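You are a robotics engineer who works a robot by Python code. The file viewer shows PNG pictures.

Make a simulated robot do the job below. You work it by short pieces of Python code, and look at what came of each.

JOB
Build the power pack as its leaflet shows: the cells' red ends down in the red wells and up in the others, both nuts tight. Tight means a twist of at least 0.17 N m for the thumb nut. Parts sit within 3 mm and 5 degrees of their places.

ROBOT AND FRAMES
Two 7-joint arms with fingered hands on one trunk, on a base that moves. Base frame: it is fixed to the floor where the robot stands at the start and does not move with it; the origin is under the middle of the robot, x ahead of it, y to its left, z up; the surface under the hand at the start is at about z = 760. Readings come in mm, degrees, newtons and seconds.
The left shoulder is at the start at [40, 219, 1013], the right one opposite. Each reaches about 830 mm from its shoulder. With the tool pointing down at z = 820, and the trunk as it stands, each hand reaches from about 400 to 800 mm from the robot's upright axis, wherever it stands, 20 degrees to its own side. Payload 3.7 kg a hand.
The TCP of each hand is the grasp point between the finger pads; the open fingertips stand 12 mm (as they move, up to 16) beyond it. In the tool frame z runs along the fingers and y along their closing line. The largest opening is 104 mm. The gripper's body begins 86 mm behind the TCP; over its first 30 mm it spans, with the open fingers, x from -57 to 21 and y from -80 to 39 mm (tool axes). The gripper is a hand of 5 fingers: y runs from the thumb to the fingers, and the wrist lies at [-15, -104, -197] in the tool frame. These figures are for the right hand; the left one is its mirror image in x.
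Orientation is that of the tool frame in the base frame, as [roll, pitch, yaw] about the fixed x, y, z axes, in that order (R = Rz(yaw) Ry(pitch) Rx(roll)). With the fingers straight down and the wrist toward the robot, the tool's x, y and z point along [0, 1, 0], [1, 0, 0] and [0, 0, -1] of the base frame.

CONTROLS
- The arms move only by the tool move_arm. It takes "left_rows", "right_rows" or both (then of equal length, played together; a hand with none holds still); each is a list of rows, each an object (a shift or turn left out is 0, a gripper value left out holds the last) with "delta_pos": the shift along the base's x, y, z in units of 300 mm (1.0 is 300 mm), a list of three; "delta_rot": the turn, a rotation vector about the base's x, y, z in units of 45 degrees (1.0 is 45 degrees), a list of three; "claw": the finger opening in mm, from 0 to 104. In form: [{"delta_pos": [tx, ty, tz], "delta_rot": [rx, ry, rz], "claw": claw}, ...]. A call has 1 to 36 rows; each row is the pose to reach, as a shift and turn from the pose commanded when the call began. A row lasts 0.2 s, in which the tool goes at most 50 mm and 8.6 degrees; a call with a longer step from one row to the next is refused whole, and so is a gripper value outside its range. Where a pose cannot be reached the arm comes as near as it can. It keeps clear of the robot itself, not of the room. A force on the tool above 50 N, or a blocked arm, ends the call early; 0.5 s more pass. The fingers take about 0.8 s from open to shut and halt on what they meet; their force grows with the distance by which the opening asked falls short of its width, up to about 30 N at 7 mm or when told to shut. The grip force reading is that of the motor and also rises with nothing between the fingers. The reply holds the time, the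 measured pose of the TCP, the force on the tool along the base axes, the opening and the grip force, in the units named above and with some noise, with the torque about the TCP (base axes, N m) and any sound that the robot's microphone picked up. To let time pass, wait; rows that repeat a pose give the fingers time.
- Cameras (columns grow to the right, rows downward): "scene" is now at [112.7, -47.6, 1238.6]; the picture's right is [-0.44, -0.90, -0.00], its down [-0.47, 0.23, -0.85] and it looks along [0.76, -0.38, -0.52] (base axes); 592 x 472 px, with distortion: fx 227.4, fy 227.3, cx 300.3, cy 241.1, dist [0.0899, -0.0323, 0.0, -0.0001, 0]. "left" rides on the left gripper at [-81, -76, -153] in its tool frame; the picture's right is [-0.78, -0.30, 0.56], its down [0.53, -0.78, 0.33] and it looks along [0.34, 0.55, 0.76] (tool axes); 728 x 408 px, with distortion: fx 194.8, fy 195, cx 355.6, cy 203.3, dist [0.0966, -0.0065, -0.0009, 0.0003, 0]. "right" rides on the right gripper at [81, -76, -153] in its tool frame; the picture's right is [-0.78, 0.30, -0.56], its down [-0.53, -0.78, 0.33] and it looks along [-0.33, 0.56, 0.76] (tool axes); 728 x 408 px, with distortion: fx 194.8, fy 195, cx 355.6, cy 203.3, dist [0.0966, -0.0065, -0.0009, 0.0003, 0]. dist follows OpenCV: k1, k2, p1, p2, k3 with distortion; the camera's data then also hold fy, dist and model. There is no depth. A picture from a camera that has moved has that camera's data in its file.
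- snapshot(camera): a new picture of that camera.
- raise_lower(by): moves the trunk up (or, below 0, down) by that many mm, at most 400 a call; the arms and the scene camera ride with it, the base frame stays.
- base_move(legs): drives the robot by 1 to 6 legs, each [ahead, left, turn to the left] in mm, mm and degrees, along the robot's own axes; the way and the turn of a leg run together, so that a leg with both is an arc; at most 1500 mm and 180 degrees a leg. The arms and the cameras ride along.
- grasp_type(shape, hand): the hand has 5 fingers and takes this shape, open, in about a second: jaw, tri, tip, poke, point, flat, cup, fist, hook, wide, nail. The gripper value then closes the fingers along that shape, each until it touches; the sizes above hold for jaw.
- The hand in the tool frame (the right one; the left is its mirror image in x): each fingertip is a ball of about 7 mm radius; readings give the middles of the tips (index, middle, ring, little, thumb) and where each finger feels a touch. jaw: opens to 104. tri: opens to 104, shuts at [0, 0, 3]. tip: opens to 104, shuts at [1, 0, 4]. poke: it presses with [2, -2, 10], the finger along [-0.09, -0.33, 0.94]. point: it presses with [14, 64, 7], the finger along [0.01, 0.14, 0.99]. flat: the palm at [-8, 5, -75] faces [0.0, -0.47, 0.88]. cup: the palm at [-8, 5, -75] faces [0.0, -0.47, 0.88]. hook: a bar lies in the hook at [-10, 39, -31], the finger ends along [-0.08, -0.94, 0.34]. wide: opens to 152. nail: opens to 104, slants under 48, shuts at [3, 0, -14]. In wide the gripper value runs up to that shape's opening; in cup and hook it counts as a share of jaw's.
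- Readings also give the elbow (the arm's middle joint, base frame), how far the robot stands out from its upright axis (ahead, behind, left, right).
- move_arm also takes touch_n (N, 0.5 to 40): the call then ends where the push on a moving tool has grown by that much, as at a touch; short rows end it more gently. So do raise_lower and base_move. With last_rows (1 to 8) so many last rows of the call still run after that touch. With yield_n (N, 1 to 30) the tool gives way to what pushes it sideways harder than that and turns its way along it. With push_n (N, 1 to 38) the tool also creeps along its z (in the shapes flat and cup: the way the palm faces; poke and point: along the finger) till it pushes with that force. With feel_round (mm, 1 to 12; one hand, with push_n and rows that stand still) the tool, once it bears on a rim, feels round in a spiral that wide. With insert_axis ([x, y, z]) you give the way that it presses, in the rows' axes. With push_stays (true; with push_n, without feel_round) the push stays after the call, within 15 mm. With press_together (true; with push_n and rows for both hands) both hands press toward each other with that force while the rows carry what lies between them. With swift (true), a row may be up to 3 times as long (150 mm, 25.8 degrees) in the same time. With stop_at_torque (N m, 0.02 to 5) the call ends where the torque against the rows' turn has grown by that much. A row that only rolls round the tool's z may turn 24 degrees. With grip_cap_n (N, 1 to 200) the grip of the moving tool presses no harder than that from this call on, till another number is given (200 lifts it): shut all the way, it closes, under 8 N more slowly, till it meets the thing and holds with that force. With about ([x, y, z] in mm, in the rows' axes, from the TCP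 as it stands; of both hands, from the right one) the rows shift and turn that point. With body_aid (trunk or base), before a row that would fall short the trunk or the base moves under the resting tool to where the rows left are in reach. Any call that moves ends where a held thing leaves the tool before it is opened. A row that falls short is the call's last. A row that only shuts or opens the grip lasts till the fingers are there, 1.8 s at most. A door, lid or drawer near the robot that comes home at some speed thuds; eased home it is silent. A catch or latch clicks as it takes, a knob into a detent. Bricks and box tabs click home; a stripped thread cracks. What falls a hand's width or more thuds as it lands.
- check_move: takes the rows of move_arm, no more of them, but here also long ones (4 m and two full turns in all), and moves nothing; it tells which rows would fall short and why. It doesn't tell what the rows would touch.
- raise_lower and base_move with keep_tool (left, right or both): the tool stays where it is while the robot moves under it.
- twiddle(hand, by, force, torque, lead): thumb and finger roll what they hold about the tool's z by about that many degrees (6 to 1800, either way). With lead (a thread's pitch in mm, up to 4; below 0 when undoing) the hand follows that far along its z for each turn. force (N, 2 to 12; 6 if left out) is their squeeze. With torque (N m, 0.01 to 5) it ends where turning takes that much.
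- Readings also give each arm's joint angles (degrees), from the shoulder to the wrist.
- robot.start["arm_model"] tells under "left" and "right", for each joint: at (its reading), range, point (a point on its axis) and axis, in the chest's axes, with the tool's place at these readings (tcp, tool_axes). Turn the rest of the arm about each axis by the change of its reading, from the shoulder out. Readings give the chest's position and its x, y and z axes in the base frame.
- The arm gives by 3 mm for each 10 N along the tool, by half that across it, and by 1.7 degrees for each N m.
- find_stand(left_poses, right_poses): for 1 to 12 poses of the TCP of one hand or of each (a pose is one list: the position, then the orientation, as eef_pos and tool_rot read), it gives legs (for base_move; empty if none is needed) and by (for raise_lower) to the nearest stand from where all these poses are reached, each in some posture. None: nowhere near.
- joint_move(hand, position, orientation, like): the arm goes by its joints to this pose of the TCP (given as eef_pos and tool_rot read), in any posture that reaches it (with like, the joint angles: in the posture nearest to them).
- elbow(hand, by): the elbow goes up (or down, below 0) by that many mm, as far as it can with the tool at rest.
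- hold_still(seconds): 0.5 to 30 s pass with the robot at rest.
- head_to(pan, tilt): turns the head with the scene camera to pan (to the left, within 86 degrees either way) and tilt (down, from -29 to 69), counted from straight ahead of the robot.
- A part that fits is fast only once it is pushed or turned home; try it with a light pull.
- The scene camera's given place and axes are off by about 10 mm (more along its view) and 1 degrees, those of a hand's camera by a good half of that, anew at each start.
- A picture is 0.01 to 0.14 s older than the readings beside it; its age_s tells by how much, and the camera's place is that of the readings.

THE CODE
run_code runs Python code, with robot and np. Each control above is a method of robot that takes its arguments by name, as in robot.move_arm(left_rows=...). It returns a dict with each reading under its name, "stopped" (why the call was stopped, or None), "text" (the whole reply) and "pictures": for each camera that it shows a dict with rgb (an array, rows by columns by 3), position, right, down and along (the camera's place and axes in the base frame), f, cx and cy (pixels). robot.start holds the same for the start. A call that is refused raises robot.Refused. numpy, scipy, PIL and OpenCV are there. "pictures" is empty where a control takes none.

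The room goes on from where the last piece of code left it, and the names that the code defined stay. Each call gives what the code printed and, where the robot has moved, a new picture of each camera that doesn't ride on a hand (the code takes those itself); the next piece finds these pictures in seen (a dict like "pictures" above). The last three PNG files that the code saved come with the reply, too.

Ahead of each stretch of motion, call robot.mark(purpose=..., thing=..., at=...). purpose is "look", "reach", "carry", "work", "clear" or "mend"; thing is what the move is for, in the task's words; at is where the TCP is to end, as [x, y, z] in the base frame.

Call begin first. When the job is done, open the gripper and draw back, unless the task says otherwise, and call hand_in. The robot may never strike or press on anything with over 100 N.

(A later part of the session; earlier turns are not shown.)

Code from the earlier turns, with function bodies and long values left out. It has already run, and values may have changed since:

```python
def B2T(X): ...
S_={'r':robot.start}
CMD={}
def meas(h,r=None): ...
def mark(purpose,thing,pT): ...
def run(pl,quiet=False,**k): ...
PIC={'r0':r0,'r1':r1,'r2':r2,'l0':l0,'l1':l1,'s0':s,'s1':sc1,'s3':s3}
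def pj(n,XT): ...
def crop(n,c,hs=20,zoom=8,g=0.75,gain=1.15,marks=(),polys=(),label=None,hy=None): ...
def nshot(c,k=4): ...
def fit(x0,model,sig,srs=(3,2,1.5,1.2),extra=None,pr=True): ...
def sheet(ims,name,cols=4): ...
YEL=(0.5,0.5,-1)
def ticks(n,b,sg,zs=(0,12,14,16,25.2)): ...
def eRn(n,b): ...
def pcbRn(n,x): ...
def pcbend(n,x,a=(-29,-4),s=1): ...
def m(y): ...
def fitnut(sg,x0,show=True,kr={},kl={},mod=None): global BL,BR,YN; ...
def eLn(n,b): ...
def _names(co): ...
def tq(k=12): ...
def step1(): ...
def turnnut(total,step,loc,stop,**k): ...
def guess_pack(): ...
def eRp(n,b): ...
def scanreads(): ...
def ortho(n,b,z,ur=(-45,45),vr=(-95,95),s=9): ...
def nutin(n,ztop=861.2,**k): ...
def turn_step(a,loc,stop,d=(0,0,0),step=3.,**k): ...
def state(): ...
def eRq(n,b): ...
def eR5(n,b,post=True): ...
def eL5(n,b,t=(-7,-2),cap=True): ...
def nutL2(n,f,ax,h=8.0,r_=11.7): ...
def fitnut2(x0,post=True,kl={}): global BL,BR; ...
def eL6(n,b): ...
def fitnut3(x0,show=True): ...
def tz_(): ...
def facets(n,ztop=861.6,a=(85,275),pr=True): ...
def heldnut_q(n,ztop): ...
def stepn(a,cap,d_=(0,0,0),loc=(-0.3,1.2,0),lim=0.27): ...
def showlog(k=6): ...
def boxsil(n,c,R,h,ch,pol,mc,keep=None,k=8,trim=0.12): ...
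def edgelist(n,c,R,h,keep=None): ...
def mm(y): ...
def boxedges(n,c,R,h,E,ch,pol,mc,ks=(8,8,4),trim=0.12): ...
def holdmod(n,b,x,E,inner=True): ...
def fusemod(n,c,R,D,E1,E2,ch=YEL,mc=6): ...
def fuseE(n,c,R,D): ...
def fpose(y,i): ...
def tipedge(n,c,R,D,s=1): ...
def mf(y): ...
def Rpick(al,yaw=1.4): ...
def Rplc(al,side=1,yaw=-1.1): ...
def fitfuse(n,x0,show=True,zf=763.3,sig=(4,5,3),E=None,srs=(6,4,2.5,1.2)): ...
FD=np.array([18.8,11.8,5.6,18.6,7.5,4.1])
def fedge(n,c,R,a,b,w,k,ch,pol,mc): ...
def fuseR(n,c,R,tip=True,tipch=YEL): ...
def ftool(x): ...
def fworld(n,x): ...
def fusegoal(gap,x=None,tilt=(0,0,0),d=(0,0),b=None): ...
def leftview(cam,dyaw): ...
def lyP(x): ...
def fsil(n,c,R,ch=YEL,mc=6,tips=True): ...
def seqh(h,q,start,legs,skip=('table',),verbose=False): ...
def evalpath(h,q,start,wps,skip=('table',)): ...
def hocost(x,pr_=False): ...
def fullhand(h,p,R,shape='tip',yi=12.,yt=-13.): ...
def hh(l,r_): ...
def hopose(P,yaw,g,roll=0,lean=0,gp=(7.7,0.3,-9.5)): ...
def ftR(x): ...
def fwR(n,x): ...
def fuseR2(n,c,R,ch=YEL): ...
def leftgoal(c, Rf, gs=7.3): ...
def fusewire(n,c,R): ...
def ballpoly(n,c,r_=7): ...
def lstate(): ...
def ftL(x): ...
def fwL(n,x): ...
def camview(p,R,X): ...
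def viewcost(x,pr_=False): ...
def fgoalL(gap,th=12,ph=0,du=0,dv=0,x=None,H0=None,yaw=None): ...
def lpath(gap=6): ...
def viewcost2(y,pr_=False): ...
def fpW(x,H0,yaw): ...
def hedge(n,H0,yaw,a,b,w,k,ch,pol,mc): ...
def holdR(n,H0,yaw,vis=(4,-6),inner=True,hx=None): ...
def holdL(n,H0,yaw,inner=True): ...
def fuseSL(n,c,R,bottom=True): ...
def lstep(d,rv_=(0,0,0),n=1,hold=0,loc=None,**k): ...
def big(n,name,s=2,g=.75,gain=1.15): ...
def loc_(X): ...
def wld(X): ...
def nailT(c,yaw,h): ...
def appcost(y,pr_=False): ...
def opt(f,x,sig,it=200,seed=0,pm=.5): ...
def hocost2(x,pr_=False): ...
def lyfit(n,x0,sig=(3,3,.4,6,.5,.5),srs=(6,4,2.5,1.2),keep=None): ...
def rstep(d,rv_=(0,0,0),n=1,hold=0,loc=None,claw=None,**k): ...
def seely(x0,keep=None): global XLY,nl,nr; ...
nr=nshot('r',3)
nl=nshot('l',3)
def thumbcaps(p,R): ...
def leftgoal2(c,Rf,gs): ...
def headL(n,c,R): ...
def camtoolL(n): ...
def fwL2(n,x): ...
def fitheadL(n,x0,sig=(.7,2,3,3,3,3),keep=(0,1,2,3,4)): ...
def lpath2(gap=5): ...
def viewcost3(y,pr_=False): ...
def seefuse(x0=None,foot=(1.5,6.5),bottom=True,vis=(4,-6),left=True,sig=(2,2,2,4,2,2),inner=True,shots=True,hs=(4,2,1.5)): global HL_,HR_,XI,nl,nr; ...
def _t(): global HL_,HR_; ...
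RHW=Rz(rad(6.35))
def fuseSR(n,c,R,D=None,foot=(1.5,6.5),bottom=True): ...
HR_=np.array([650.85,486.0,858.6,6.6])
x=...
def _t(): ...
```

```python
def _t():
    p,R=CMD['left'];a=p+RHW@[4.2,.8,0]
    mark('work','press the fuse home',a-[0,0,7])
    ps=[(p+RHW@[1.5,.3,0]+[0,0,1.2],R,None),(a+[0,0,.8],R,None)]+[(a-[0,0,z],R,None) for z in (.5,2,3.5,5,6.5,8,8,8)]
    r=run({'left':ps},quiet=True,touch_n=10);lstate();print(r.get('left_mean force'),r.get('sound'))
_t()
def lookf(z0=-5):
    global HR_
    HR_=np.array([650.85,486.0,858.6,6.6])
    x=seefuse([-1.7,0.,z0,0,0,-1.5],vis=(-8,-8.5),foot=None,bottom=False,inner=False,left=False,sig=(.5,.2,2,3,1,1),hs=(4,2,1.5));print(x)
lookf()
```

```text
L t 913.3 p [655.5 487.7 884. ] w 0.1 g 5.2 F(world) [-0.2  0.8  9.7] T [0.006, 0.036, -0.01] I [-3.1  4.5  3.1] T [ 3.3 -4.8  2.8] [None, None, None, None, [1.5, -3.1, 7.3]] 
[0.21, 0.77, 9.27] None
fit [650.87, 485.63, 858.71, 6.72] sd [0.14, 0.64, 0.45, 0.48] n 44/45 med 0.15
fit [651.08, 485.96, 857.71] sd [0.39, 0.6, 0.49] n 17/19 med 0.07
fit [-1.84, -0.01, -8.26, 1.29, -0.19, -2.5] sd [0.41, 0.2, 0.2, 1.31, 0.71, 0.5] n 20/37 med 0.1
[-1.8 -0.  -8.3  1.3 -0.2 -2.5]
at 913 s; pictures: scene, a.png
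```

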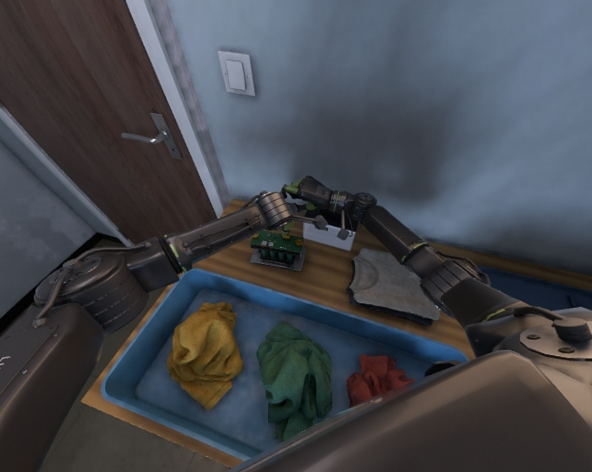

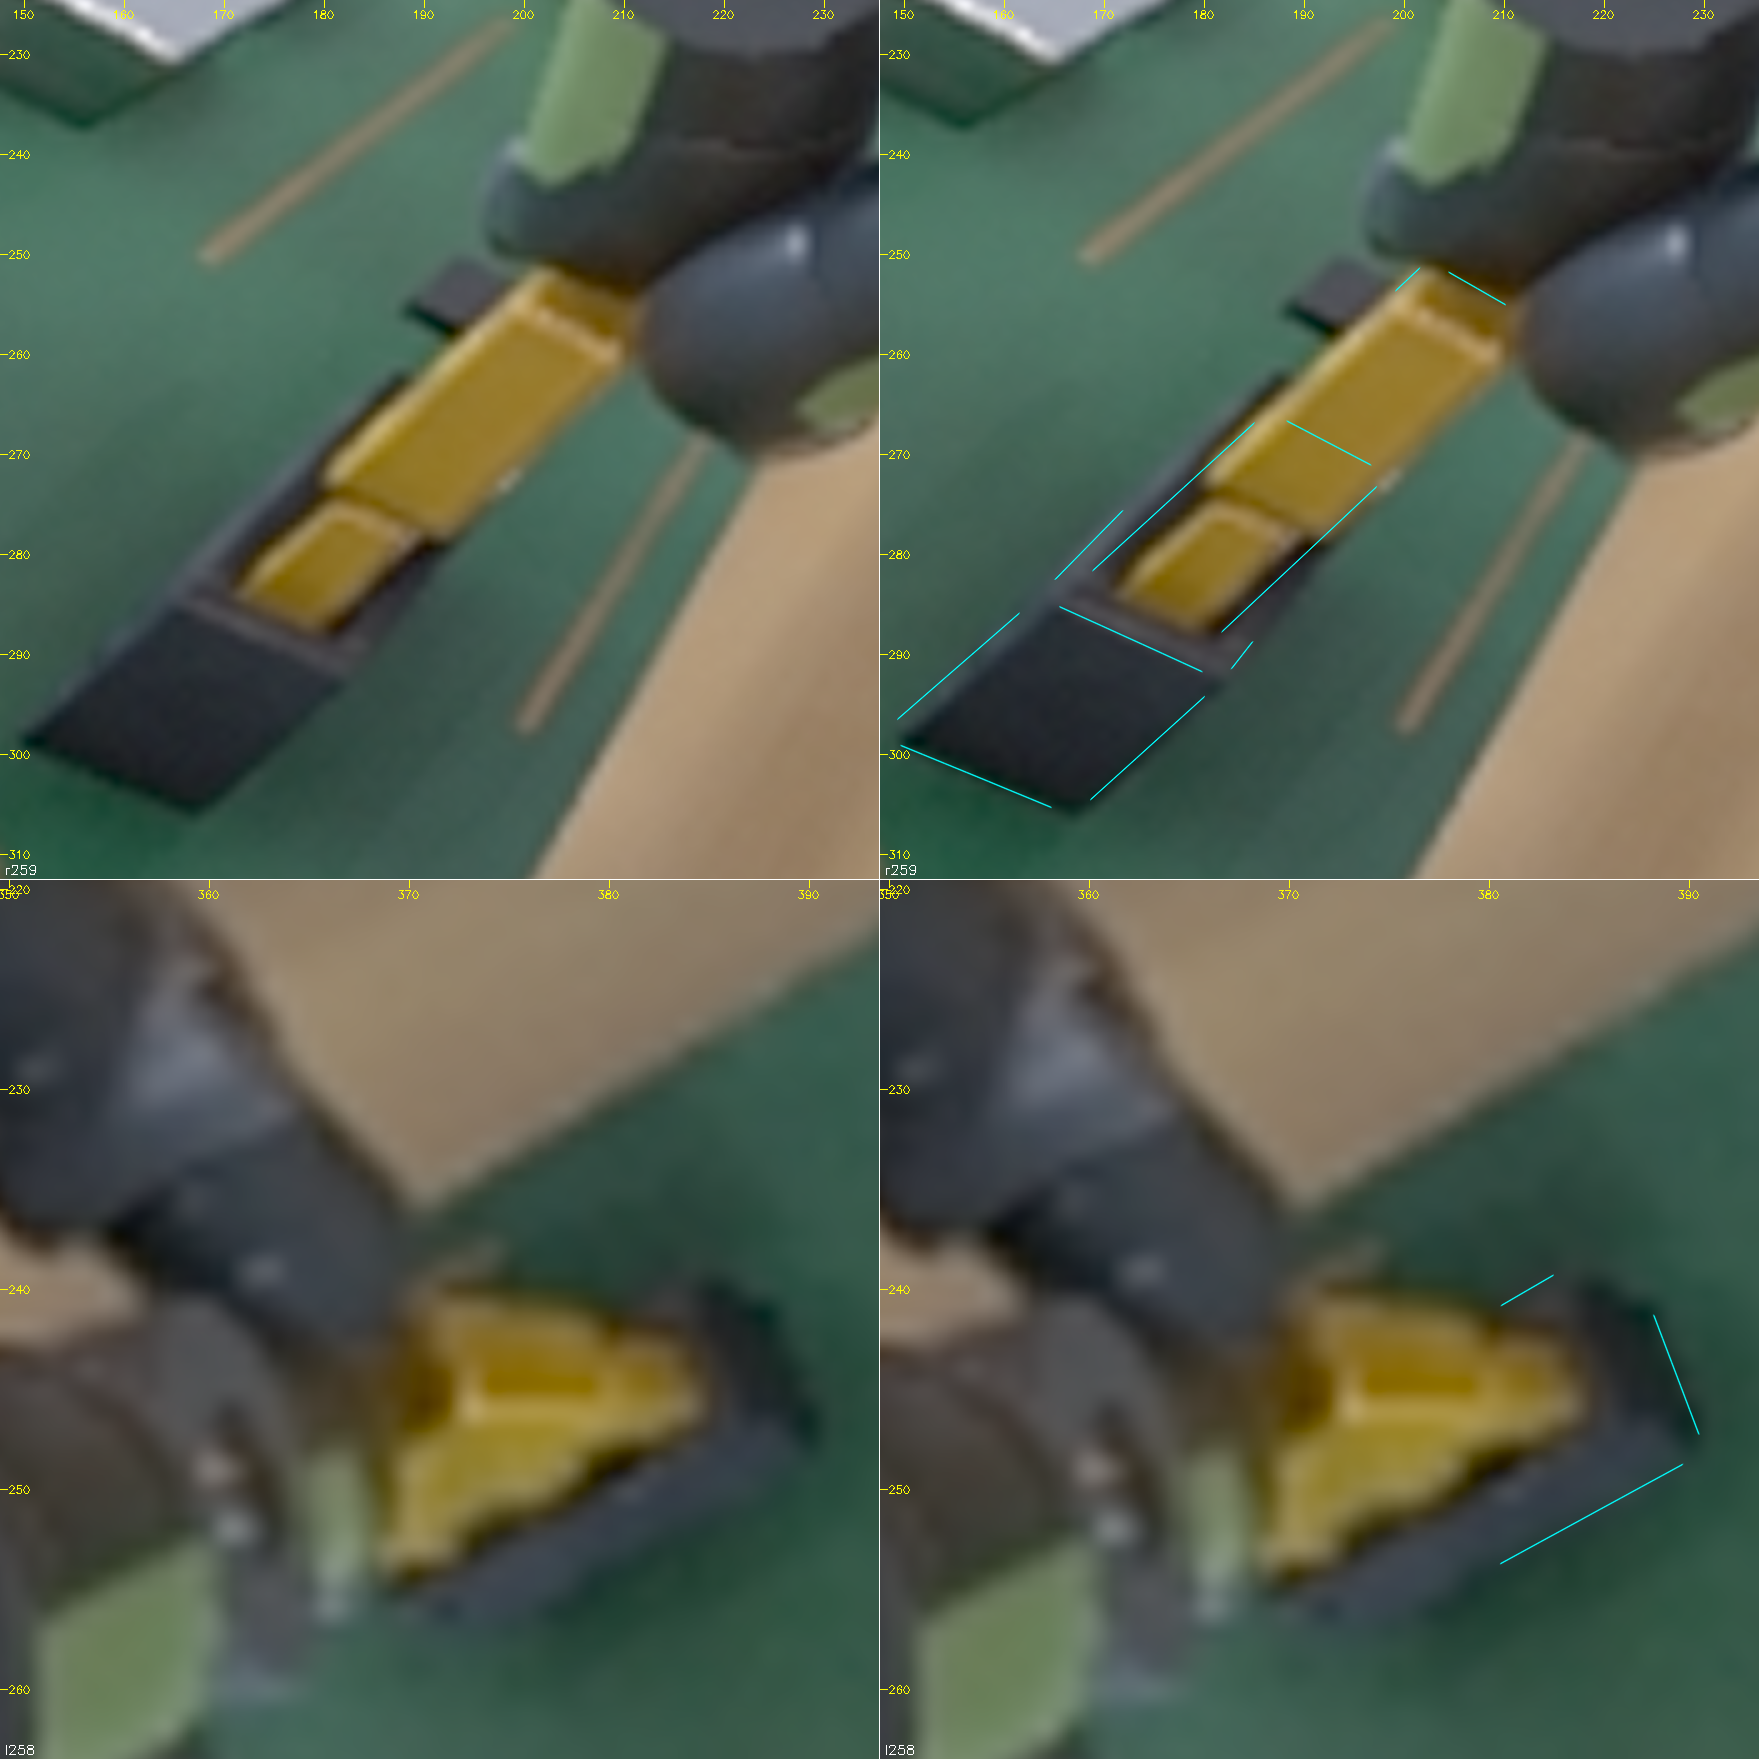

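```python
def fuseTopR(n,c,R,foot=(1,3)):
    W,Hb,Tb,Wf,Hf,Tf=FD;w=W/2;t=Tb/2;wf=Wf/2;tf=Tf/2
    o=[fedge(n,c,R,[w,-Hb+1.2,-t],[w,-1.2,-t],[0,0,-1],10,YEL,1,8),fedge(n,c,R,[w,-Hb+1.2,t],[w,-1.2,t],[0,0,1],10,YEL,1,8),fedge(n,c,R,[w,-Hb+.4,-t+1],[w,-Hb+.4,t-1],[0,1,0],6,(0,0,1),1,6)]
    if foot: o+=[fedge(n,c,R,[wf,foot[0],-tf],[wf,foot[1],-tf],[0,0,-1],5,YEL,1,8),fedge(n,c,R,[wf,foot[0],tf],[wf,foot[1],tf],[0,0,1],5,YEL,1,8)]
    return o
def wire(x,H0,yaw):
    c,R=fpW(x,H0,yaw);W,Hb,Tb,Wf,Hf,Tf=FD;w=W/2;t=Tb/2;wf=Wf/2;tf=Tf/2
    L=[[[w,-Hb,-t],[w,-Hb,t],[-w,-Hb,t],[-w,-Hb,-t],[w,-Hb,-t],[w,0,-t],[w,0,t],[w,-Hb,t]],[[w,0,-t],[-w,0,-t],[-w,-Hb,-t]],[[wf,0,-tf],[wf,Hf,-tf],[wf,Hf,tf],[wf,0,tf]],[[wf,Hf,-tf],[-wf,Hf,-tf],[-wf,0,-tf]]]
    return [c+np.array(l)@R.T for l in L]
def _t():
    ims=[];iml=[]
    for ph,z in ((0,-2),(-6,-3),(-10,-3.6)):
        x=fit([-1.7,0.,z,0,ph,-1],lambda x:fuseTopR(nr,*fpW(x,HR_[:3],HR_[3])),[.4,.3,2,3,.1,.5],srs=(4,2,1.3))
        ims.append(crop(nr,(192,266),26,12,g=.55,gain=1.35,polys=[pj(nr,l) for l in wire(x,HR_[:3],HR_[3])]))
        iml.append(crop(nl,(376,247),13,24,g=.55,gain=1.35,polys=[pj(nl,l) for l in wire(x,HL_,HR_[3])]))
    sheet(ims+iml+[crop('r258',(192,266),26,12,g=.55,gain=1.35),crop('l257',(376,243),13,24,g=.55,gain=1.35),crop(nl,(376,247),13,24,g=.55,gain=1.35)],'a.png',3)
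_t()
```

```text
fit [-2.0, 0.05, -1.3, 2.42, -0.0, -1.08] sd [0.14, 0.3, 0.19, 0.58, 0.1, 0.49] n 36/36 med 0.07
fit [-1.99, 0.0, -3.23, 2.01, -6.0, -1.08] sd [0.14, 0.3, 0.19, 0.57, 0.1, 0.49] n 36/36 med 0.07
fit [-1.98, -0.02, -4.45, 1.76, -10.0, -1.07] sd [0.14, 0.3, 0.19, 0.58, 0.1, 0.49] n 36/36 med 0.08
at 913 s; pictures: a.png
```

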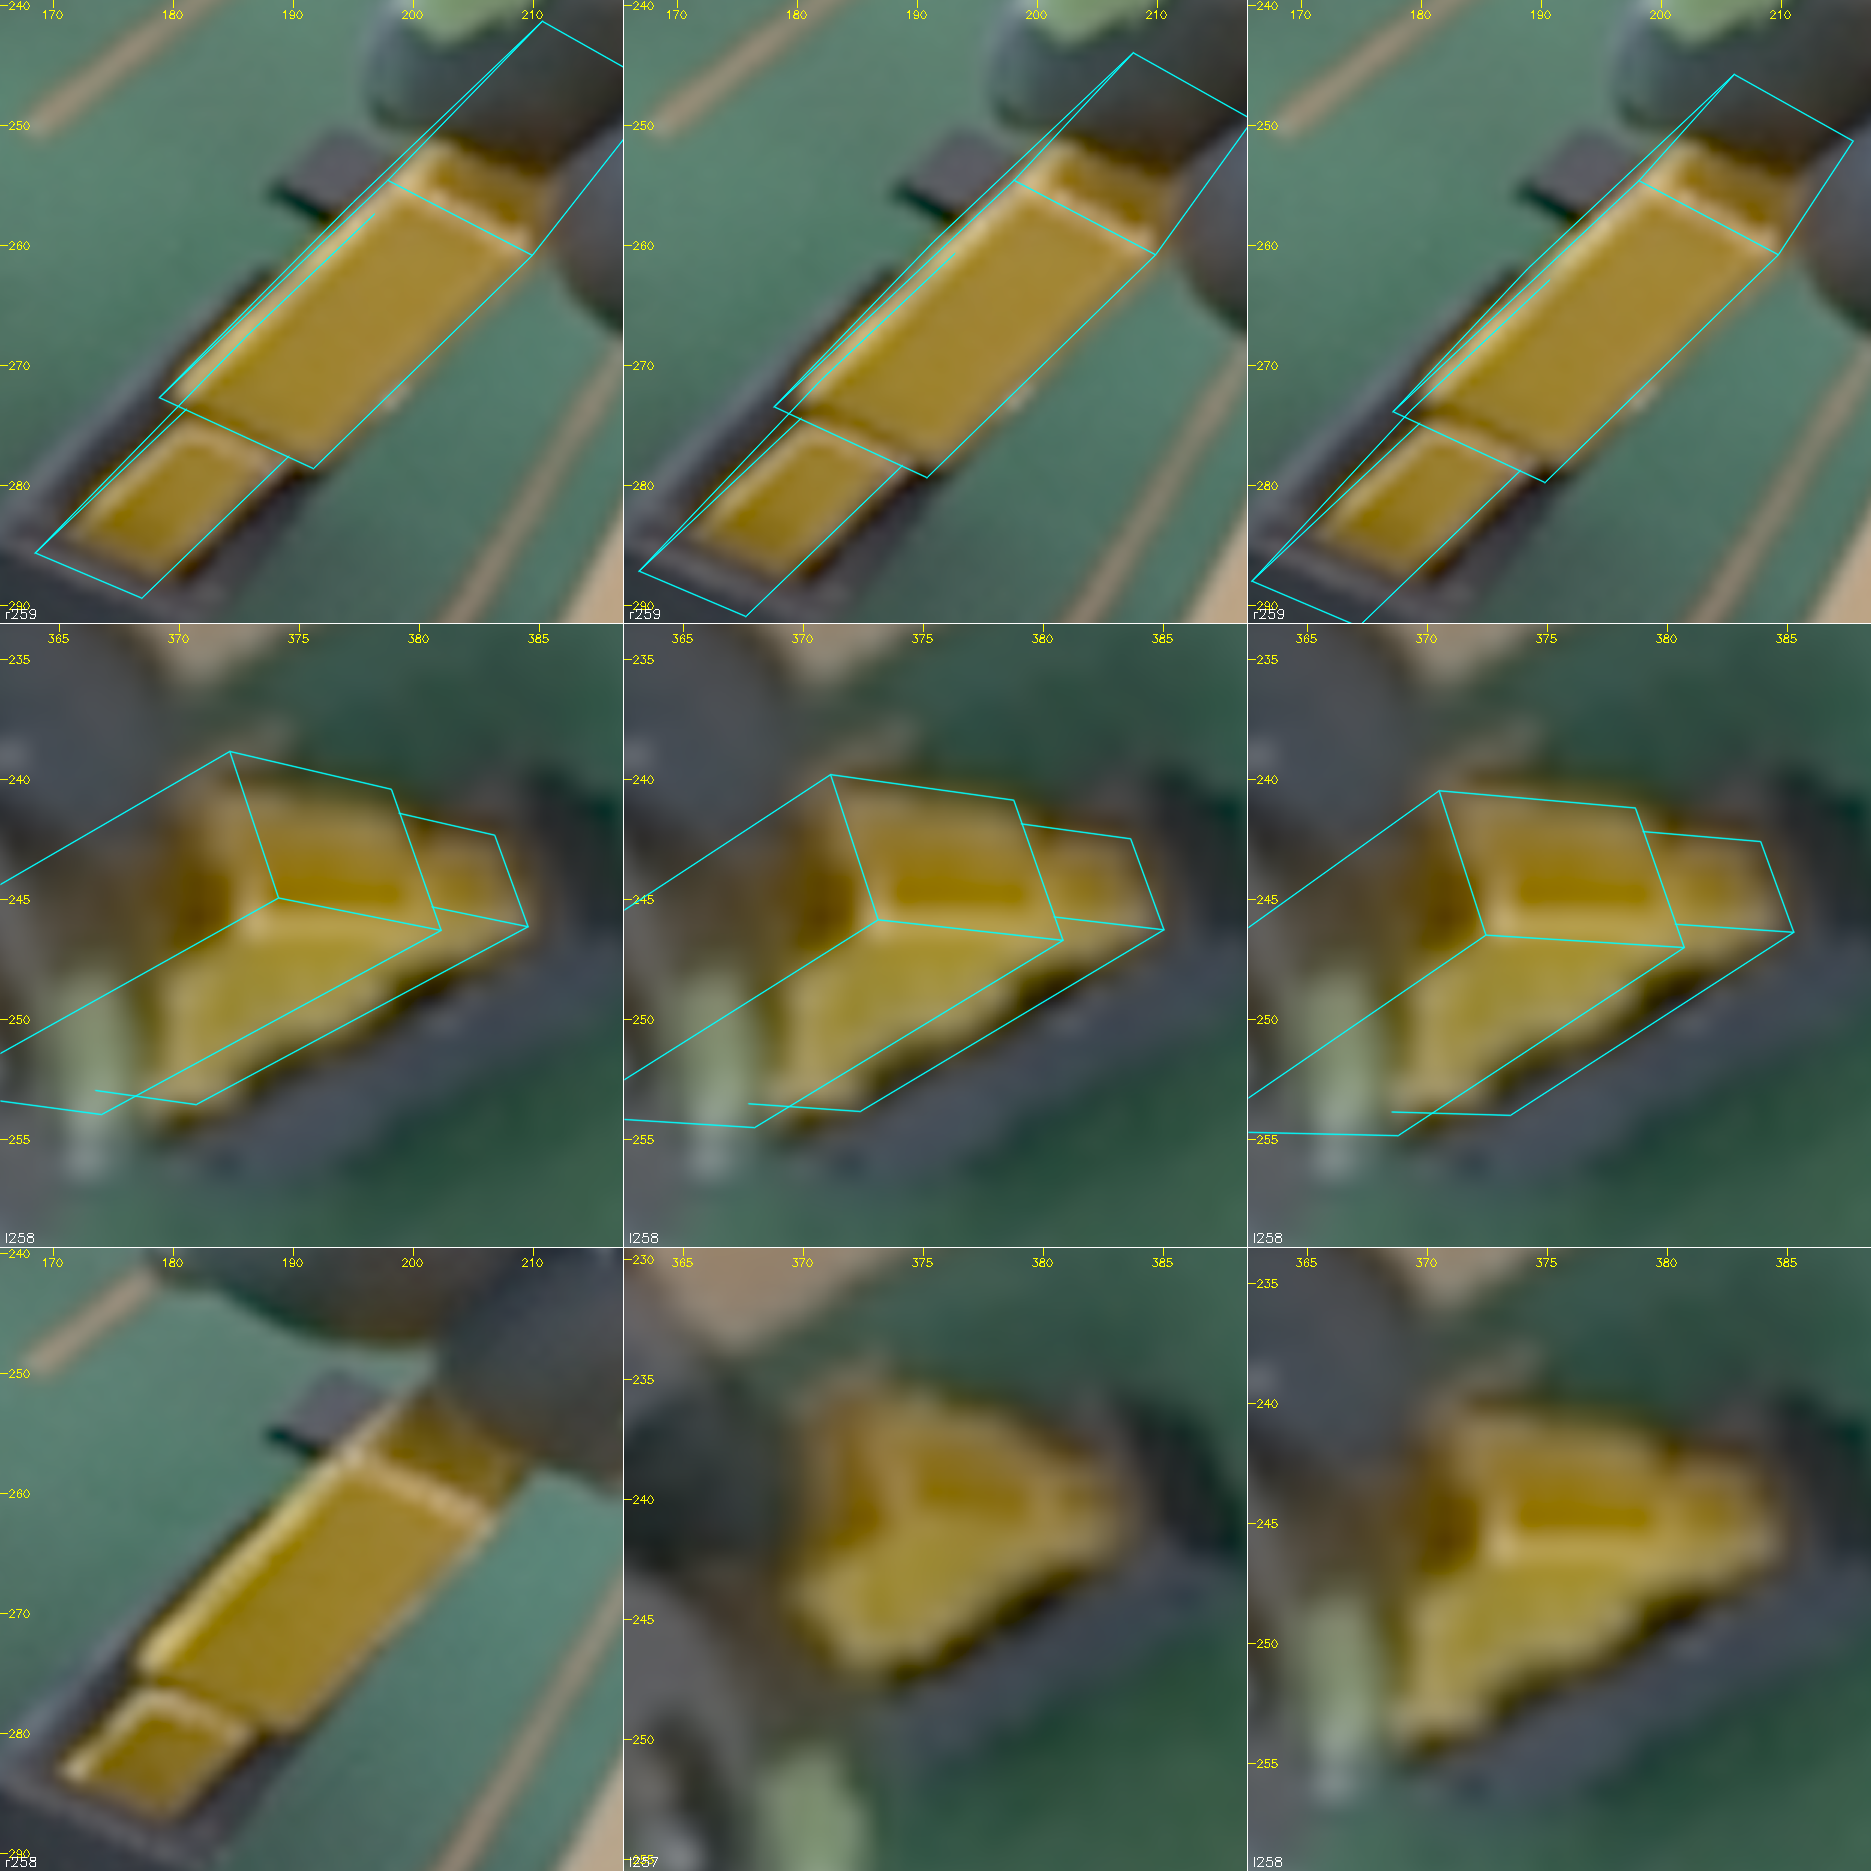

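```python
r=lstep(RHW@[0.1,-3.2,0]+[0,0,-2.],n=4,hold=2,touch_n=5);print(r.get('left_mean force'),r.get('sound'))
def fuseTopL(n,c,R):
    W,Hb,Tb,Wf,Hf,Tf=FD;w=W/2;t=Tb/2
    return [fedge(n,c,R,[w,-Hb+1.5,t],[w,-1.5,t],[1,0,1],6,YEL,1,6),fedge(n,c,R,[-w+2,0,-t],[w-7,0,-t],[0,1,-1],8,YEL,1,6)]
def lookf(z0=-5,ph0=0):
    global HR_,HL_,nr,nl,XI
    nr=nshot('r',3);nl=nshot('l',3)
    HR_=fit(np.array([650.85,486.0,858.6,6.6]),lambda x:holdR(nr,x[:3],x[3],(-8,-8.5),False),[1.5,.9,.7,.5],srs=(4,2,1.5))
    HL_=fit(HL_,lambda x:holdL(nl,x[:3],HR_[3],False),[1.5,1.5,.5],srs=(4,2,1.2))
    best=None
    x=fit([-1.9,0.,z0,1,ph0,-1],lambda x:fuseTopR(nr,*fpW(x,HR_[:3],HR_[3]),foot=None)+fuseTopL(nl,*fpW(x,HL_,HR_[3])),[.3,.3,2,3,4,.5],srs=(5,3,2,1.3));XI=x
    cl=pj(nl,HL_+[0,0,6])[0]
    sheet([crop(nr,(194,266),36,12,g=.55,gain=1.35),crop(nr,(194,266),36,12,g=.55,gain=1.35,polys=[pj(nr,l) for l in wire(x,HR_[:3],HR_[3])]),crop(nl,cl,18,24,g=.55,gain=1.35),crop(nl,cl,18,24,g=.55,gain=1.35,polys=[pj(nl,l) for l in wire(x,HL_,HR_[3])])],'a.png',2)
lookf(-4,-2)
```

```text
L t 914.7 p [655.  485.  879.9] w 0.1 g 4.6 F(world) [-0.3  0.3  8.2] T [0.028, 0.035, 0.0] I [-2.8  3.3  4. ] T [ 3.3 -4.8  2.8] [None, None, None, None, [2.2, -2.9, 6.6]] 
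[-0.03, 0.32, 7.06] None
fit [650.81, 485.78, 858.7, 6.74] sd [0.15, 0.63, 0.45, 0.49] n 43/45 med 0.15
fit [651.5, 485.83, 857.71] sd [0.37, 0.55, 0.49] n 18/19 med 0.04
fit [-2.03, -0.03, -6.41, 3.02, -7.33, -0.85] sd [0.21, 0.28, 0.45, 0.84, 1.55, 0.48] n 36/40 med 0.18
at 915 s; pictures: scene, a.png
```

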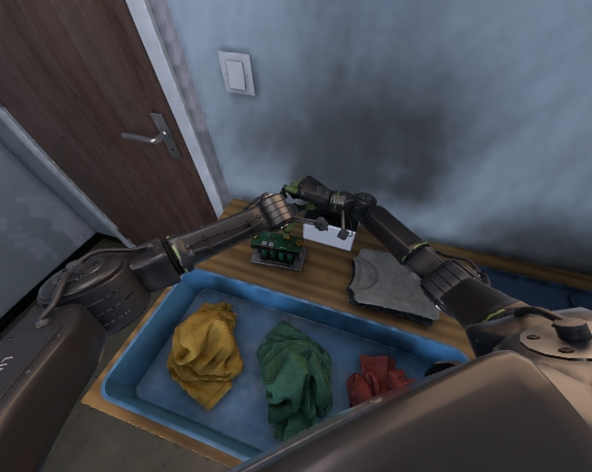

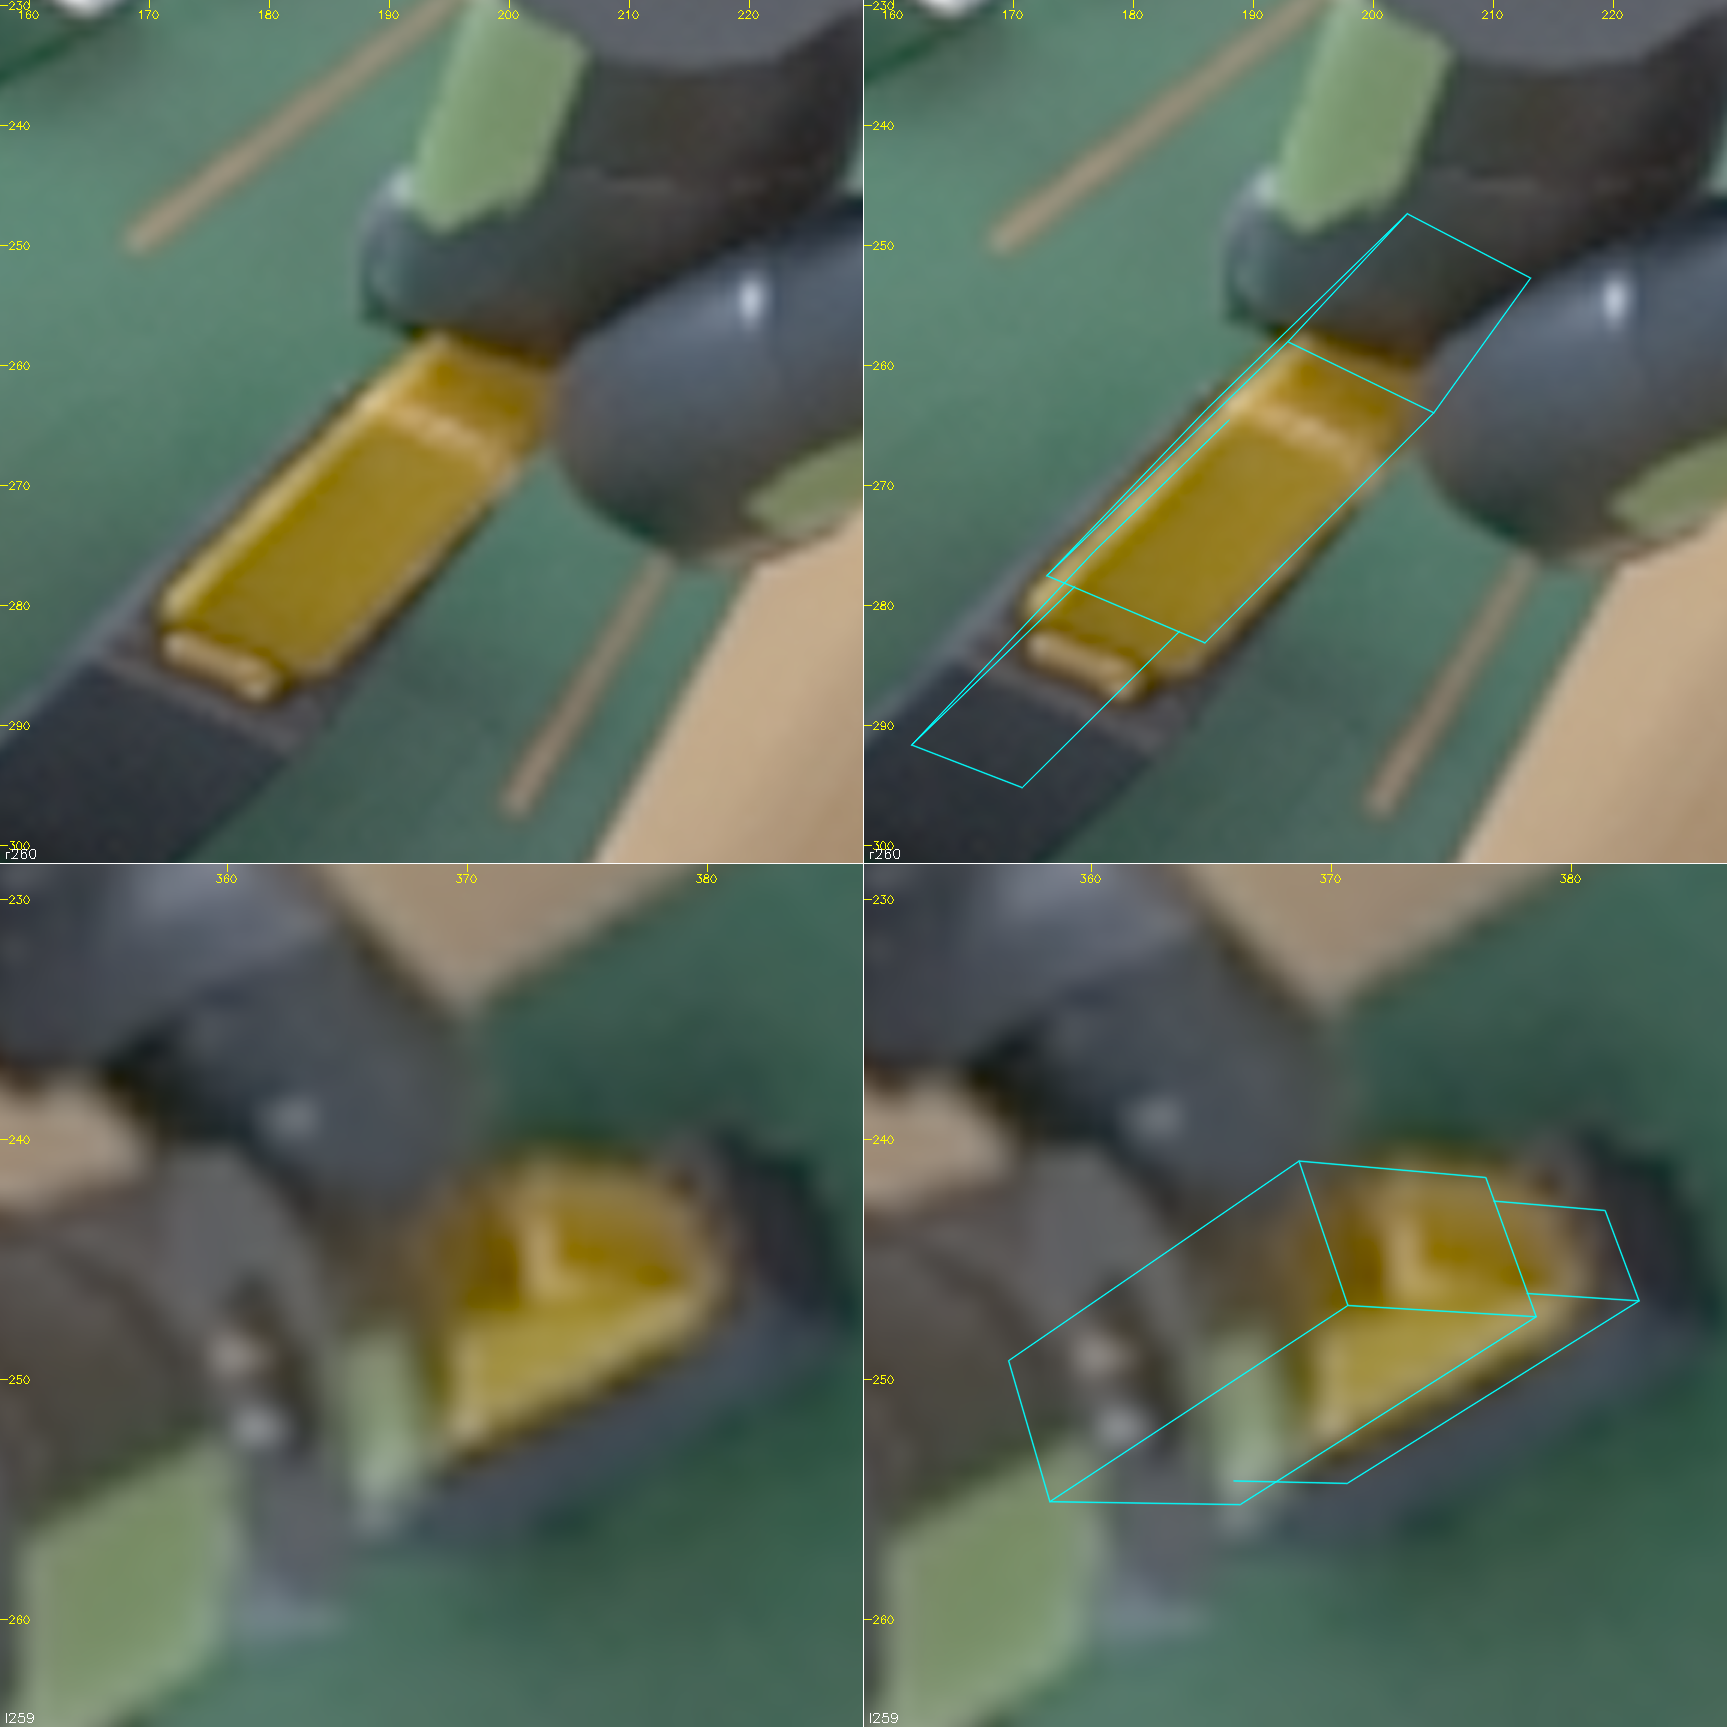

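```python
r=lstep(RHW@[0.2,-.2,0]+[0,0,-4.],n=4,hold=2,touch_n=6);print(r.get('left_mean force'),r.get('sound'))
lookf(-7.2,0)
print([l for l in r['text'].split('\n') if 'sound' in l or 'click' in l])
```

```text
L t 917.0 p [657.9 484.1 879.3] w 0.1 g 5.8 F(world) [ 0.2 -0.   2.2] T [0.022, -0.023, 0.01] I [-2.5  0.9  2.9] T [ 5.3 -5.5  2.2] None stopped in row 6 (left hand): the force on the tool changed by as much as was asked; the commanded pose now lies on the row's line, as far along as the tool got
[-0.66, 0.81, 12.27] None
fit [650.78, 485.81, 858.61, 6.7] sd [0.16, 0.64, 0.46, 0.49] n 39/45 med 0.11
fit [651.55, 487.09, 857.8] sd [0.39, 0.57, 0.49] n 16/19 med 0.09
fit [-1.99, 0.12, -7.71, 0.79, -0.18, -1.15] sd [0.2, 0.28, 0.42, 0.84, 1.32, 0.48] n 40/40 med 0.2
[]
at 917 s; pictures: scene, a.png
```

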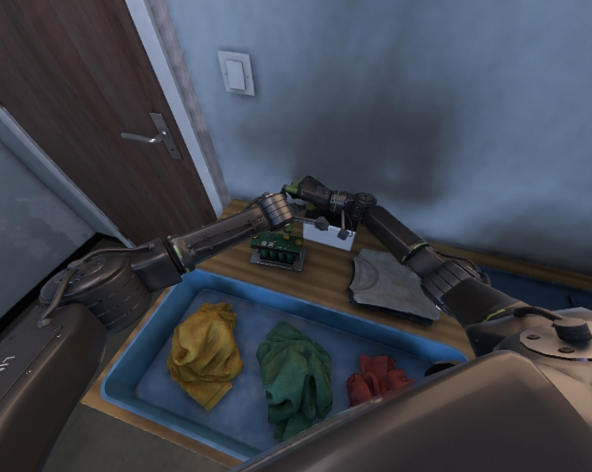

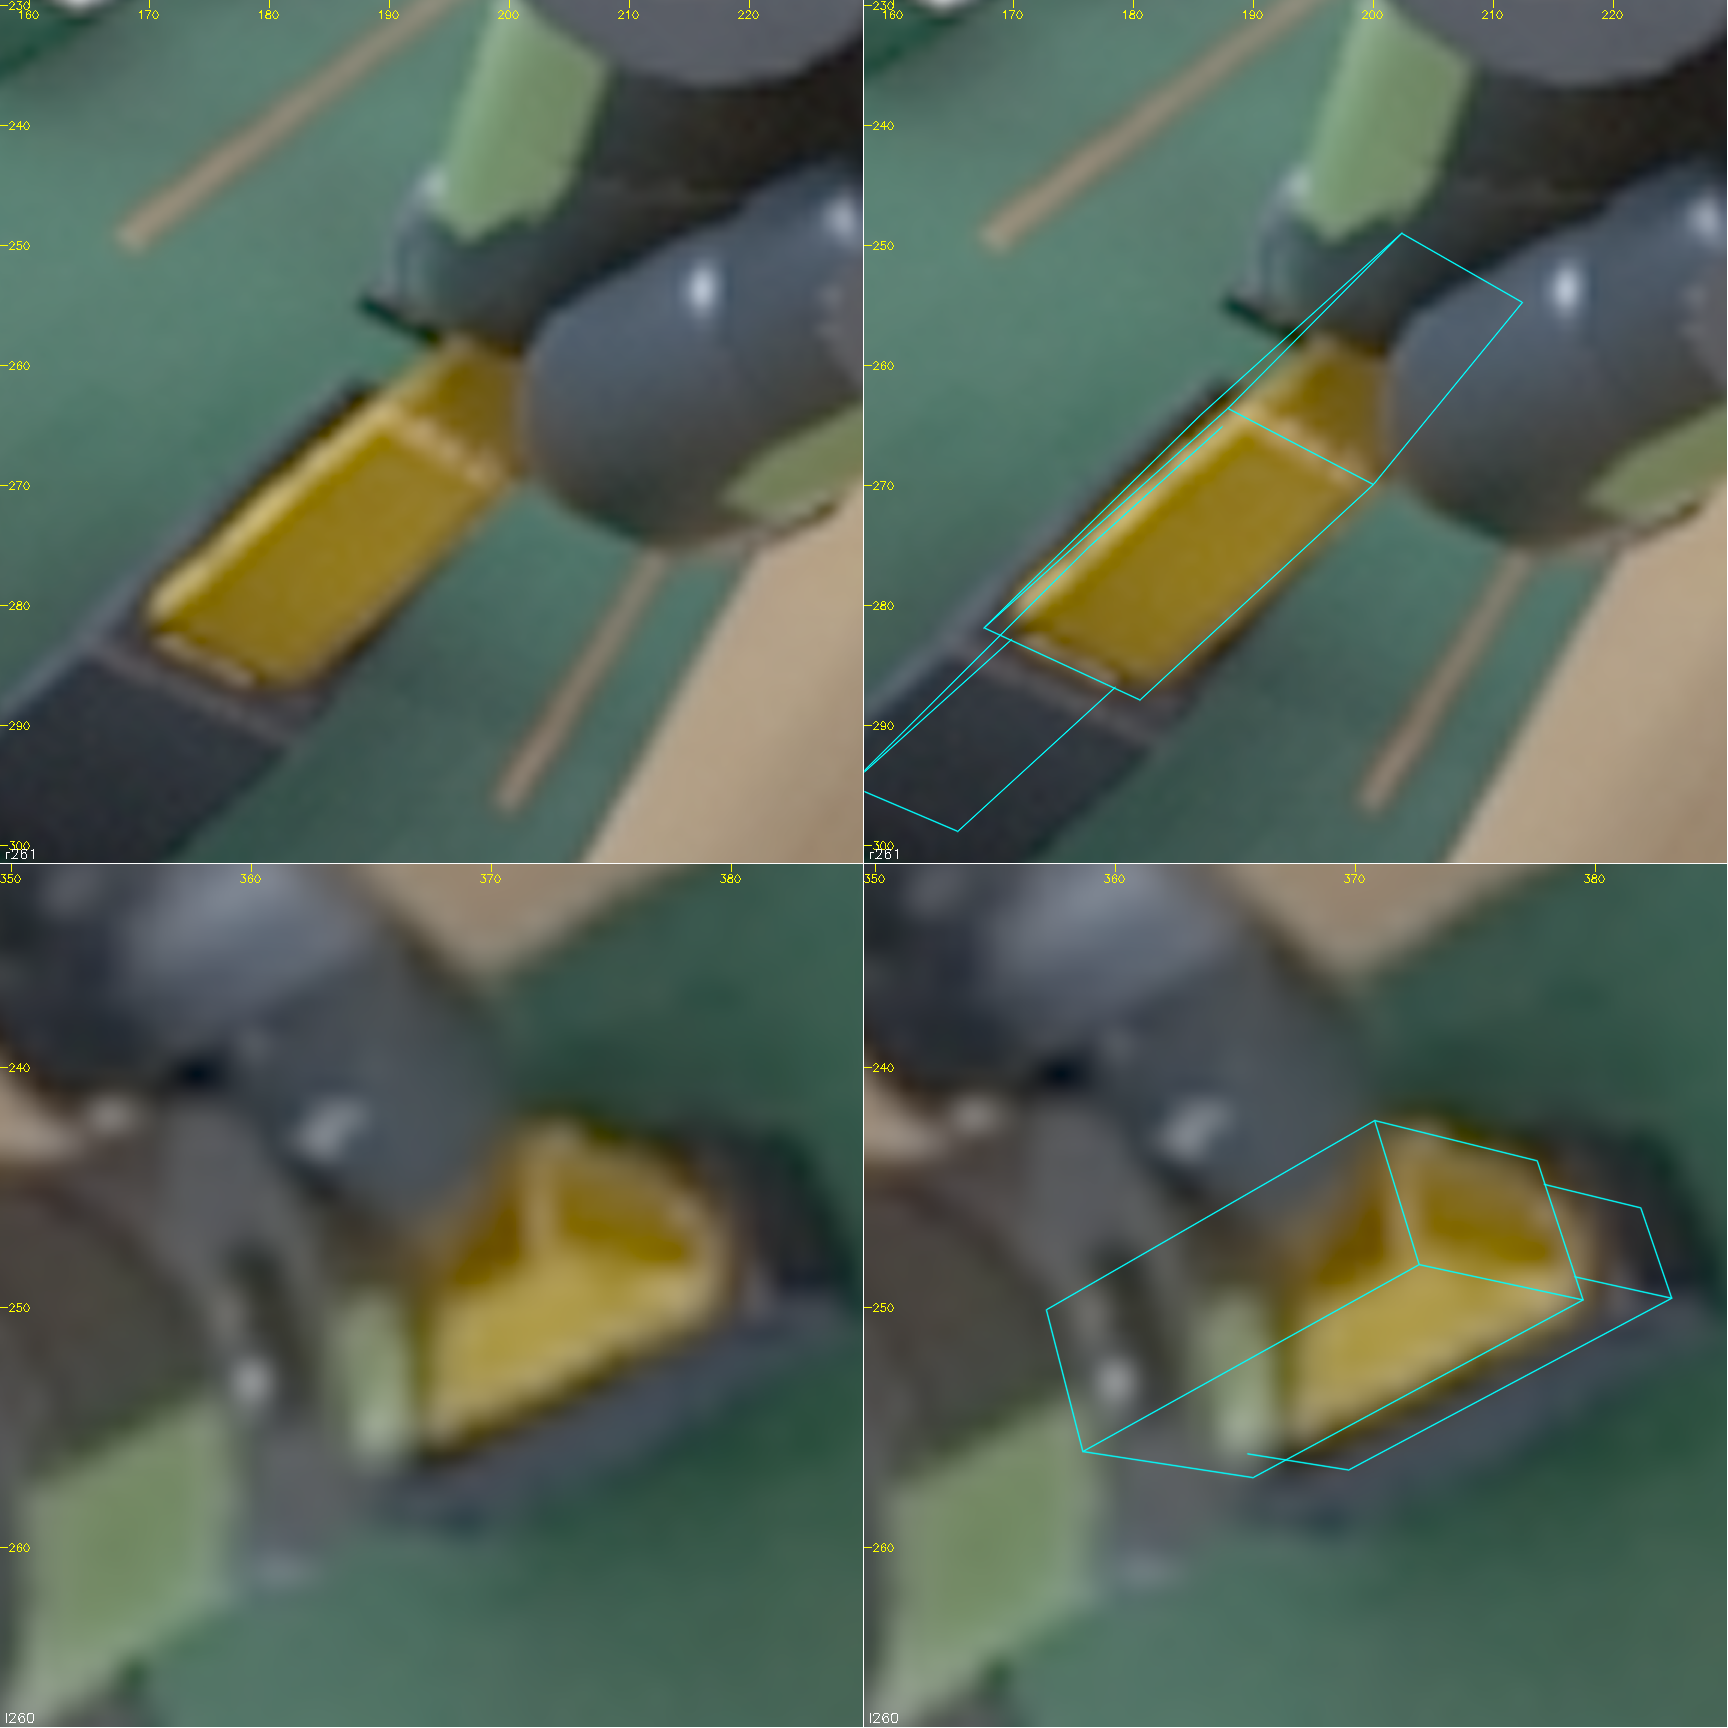

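```python
def _t():
    p,R=CMD['left'];a=p+[-5.,3.,0]
    mark('work','try the fuse with a light pull',(650.2,487.3,869.5))
    ps=[(p+[0,0,3.],R,None),(p+(a-p)*.5+[0,0,4],R,18.),(a+[0,0,3.5],R,18.),(a+[0,0,3],R,18.),(a+[0,0,3],R,18.)]
    r=run({'left':ps},quiet=True);lstate()
_t()
lookf(-7.5,0)
p_,R_=meas('left');print('p-HL',p_-HL_,'head in tool',R_.T@(HL_+[0,0,11.8]-p_))
```

```text
L t 918.1 p [652.1 487.9 881.9] w 13.7 g 0.0 F(world) [-0.7  0.2  0.8] T [-0.008, 0.018, -0.02] I [ 0.1 15.4  4.1] T [  0.1 -17.6   3. ] None 
fit [650.87, 485.69, 858.68, 6.74] sd [0.15, 0.64, 0.45, 0.49] n 43/45 med 0.18
fit [651.73, 486.3, 857.75] sd [0.39, 0.56, 0.49] n 16/19 med 0.08
fit [-1.97, 0.15, -7.76, 1.0, -0.47, -1.15] sd [0.2, 0.28, 0.42, 0.82, 1.32, 0.48] n 40/40 med 0.19
p-HL [ 0.4  1.6 24.1] head in tool [-2.8 -1.  12.1]
at 918 s; pictures: scene, a.png
```

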